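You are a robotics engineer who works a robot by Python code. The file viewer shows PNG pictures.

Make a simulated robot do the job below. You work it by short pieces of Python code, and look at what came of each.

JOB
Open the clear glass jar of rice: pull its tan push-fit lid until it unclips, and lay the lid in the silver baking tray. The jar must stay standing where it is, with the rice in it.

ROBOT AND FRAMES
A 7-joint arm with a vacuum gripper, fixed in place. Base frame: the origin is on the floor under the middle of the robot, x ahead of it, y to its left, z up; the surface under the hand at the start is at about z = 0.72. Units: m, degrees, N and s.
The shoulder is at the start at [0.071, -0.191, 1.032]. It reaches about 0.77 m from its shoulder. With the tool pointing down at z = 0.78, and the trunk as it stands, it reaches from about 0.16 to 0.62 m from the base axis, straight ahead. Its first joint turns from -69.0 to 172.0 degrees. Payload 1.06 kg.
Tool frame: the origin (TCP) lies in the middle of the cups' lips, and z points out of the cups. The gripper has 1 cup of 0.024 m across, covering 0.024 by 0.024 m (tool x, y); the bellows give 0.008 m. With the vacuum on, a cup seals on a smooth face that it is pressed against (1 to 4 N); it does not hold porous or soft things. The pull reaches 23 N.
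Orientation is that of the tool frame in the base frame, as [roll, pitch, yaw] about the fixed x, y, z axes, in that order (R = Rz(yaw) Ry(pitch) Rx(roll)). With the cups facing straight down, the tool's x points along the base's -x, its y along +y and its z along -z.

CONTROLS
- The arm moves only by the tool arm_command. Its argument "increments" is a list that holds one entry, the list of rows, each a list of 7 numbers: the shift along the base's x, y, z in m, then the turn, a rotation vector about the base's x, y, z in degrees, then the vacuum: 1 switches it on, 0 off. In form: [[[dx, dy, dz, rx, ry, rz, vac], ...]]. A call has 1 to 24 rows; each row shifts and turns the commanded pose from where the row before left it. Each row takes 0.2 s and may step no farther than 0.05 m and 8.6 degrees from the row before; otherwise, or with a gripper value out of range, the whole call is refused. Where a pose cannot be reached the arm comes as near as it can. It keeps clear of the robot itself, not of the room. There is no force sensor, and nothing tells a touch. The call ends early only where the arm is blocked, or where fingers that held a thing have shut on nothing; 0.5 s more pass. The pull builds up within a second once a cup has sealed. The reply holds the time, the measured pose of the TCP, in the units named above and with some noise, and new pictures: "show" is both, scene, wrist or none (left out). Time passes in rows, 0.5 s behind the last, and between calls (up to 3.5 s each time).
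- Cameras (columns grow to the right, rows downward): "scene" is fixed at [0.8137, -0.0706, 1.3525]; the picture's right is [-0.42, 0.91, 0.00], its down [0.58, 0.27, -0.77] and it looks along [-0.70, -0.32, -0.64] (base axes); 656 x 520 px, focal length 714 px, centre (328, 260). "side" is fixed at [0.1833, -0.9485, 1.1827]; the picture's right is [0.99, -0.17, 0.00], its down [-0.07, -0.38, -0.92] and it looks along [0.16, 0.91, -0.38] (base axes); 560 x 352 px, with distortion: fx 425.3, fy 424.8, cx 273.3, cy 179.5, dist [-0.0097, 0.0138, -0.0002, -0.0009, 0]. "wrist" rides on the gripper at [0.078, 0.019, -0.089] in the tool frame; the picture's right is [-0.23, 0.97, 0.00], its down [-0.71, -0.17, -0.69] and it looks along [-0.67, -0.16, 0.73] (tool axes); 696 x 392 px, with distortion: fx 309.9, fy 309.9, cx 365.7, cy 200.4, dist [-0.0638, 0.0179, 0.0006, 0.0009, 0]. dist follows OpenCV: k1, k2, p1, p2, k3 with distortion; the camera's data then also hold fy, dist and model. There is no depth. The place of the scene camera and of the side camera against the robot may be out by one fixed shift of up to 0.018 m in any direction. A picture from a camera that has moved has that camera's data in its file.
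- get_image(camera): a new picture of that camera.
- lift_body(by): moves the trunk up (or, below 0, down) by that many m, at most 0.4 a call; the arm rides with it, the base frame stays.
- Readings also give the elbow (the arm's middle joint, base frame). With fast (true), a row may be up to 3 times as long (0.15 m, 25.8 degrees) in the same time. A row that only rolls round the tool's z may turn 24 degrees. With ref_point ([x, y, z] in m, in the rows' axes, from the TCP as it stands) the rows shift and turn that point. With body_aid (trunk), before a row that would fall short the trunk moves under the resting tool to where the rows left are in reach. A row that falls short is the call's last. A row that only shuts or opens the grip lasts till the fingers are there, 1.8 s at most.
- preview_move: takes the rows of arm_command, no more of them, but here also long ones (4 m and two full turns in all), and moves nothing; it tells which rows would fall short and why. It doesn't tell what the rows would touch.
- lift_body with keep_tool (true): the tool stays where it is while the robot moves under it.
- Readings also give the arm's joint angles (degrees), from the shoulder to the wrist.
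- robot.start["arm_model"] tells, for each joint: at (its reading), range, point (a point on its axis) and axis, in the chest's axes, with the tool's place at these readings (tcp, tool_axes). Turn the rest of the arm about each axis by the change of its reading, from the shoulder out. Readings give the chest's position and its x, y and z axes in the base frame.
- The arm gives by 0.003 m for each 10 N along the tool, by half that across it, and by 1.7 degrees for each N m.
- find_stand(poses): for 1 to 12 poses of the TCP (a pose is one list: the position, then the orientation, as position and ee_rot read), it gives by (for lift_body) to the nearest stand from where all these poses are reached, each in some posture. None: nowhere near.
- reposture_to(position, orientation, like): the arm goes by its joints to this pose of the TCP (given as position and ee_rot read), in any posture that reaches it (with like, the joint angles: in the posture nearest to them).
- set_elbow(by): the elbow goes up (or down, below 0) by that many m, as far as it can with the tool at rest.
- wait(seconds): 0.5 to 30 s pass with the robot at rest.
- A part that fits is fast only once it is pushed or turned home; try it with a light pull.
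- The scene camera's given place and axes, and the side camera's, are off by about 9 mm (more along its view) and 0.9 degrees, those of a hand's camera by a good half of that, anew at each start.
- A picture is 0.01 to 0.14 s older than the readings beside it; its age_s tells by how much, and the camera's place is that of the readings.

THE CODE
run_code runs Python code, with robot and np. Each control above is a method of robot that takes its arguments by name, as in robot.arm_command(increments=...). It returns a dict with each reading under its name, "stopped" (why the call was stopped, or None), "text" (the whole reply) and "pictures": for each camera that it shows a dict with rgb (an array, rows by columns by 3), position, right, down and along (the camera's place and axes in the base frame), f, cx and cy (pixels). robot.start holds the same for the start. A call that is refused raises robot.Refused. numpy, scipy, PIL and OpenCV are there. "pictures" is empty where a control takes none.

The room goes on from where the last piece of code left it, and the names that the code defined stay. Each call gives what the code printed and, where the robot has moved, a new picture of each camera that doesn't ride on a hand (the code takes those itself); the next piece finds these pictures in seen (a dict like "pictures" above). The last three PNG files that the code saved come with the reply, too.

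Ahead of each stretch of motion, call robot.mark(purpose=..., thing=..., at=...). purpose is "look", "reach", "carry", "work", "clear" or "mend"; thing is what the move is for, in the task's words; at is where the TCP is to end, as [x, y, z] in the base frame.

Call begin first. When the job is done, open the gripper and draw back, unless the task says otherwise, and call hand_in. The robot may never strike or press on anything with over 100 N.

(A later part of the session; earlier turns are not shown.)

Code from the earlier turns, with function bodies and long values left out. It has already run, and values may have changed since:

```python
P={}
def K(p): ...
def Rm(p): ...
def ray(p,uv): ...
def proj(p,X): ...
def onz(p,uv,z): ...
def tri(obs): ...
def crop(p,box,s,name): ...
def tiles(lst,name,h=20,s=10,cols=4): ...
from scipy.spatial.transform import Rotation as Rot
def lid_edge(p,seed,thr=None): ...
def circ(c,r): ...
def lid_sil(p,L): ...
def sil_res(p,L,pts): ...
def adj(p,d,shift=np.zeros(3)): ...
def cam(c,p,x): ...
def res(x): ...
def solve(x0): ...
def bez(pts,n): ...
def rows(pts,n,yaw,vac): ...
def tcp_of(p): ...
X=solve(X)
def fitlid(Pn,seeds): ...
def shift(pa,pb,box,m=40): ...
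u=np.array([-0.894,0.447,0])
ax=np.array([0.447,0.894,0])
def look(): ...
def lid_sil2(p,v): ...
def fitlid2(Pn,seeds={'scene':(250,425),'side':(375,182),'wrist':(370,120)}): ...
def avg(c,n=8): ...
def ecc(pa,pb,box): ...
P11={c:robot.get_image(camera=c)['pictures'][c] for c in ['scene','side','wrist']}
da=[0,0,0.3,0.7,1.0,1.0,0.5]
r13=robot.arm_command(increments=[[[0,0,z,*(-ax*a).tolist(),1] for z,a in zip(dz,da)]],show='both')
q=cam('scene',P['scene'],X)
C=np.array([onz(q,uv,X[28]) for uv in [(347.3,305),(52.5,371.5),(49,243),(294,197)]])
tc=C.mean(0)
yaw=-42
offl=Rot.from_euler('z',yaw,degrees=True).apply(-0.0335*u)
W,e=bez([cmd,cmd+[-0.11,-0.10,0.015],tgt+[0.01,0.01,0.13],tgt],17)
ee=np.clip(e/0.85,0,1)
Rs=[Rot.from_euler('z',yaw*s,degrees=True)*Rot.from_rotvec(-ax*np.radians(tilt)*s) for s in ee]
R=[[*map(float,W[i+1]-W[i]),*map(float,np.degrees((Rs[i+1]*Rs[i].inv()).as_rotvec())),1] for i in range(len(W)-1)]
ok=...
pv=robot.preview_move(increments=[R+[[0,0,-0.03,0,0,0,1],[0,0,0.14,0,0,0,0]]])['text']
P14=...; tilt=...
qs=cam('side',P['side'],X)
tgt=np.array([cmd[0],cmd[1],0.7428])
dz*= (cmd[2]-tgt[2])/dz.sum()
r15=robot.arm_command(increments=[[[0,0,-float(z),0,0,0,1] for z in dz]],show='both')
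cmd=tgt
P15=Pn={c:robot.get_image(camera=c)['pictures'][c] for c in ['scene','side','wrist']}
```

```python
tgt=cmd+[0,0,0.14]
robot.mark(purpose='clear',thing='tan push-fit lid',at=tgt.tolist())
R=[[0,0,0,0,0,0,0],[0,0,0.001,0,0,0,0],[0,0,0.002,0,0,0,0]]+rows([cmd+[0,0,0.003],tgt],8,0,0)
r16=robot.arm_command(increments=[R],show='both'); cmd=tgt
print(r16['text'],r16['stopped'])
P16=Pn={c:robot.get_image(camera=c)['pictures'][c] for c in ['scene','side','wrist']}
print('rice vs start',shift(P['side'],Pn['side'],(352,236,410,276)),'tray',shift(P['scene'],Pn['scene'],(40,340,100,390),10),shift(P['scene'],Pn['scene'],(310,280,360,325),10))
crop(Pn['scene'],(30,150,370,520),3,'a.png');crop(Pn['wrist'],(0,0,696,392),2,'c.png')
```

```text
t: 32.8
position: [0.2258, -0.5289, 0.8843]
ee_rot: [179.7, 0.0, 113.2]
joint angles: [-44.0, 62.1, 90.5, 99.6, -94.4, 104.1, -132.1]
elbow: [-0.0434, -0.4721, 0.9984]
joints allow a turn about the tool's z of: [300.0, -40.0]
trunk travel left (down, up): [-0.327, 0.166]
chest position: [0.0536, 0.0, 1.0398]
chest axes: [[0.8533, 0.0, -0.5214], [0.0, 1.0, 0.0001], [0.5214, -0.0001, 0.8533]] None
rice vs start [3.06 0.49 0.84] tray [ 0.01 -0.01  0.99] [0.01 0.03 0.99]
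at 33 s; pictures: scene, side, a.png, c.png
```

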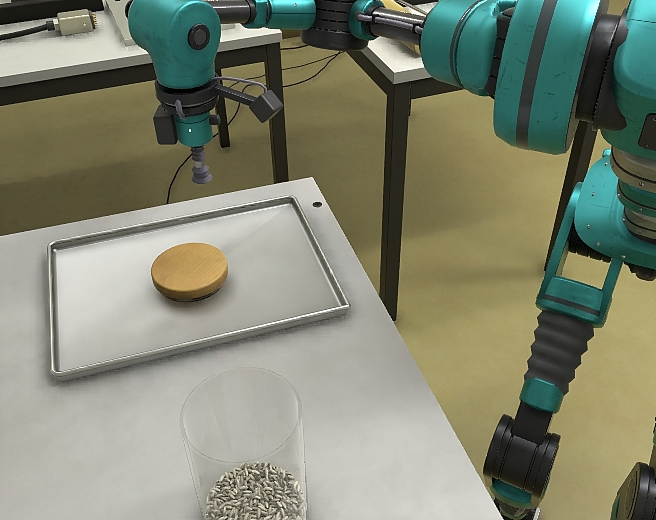

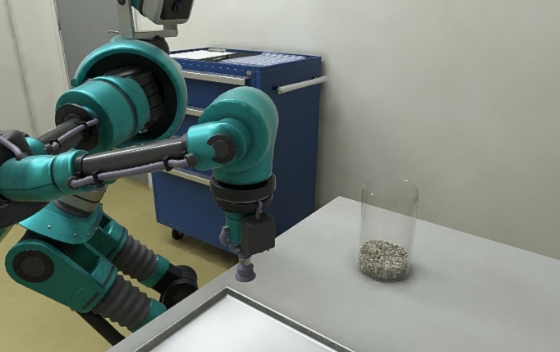

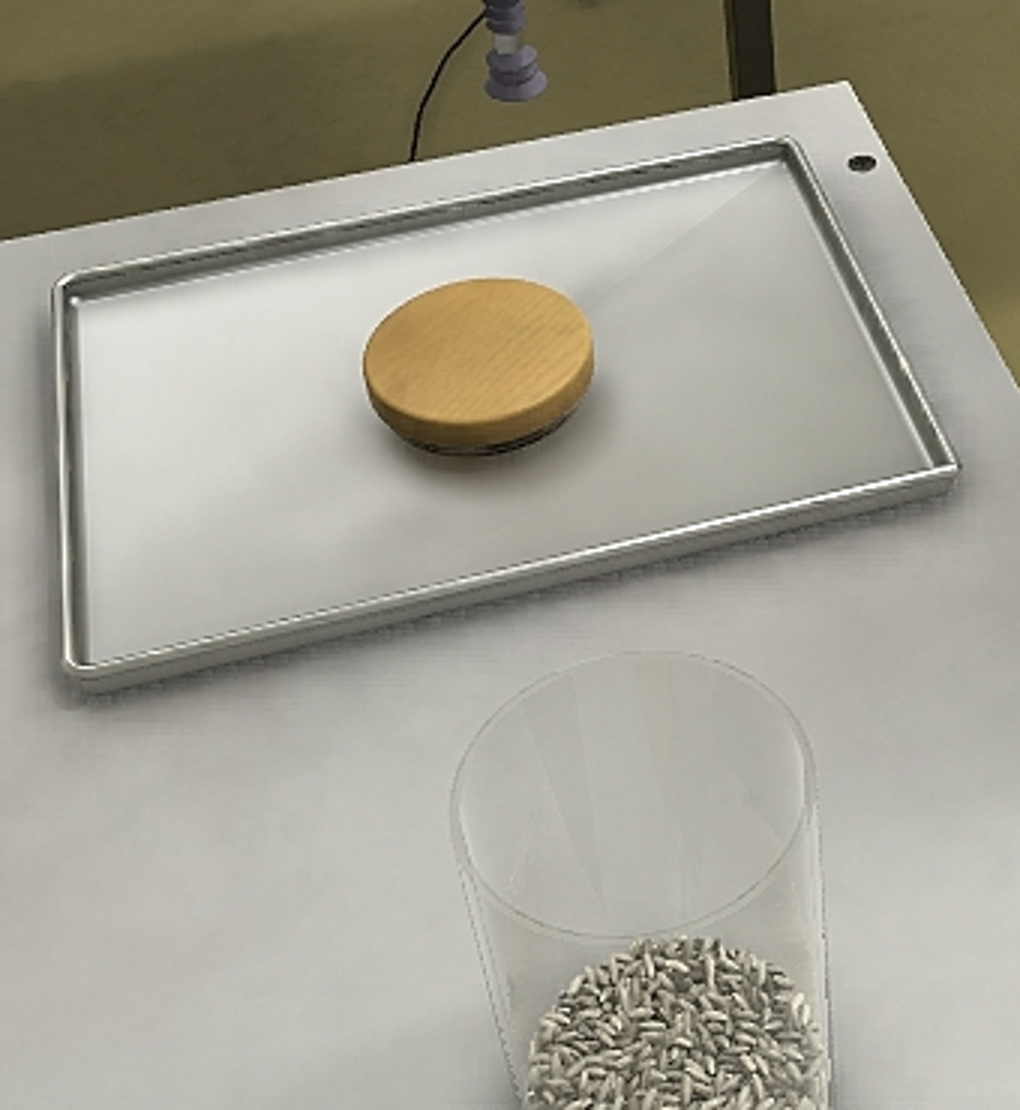

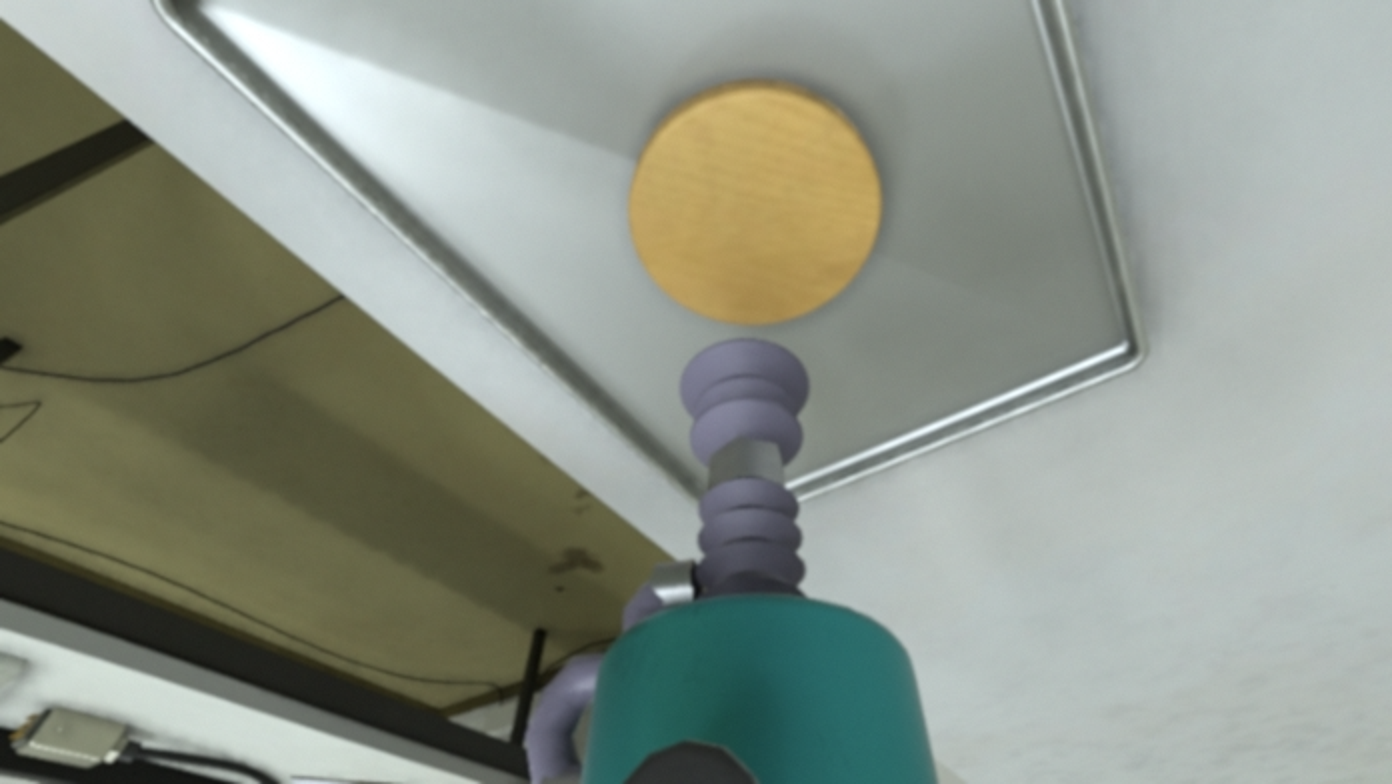

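Request:
hand_in()

```text
Handed in.
```

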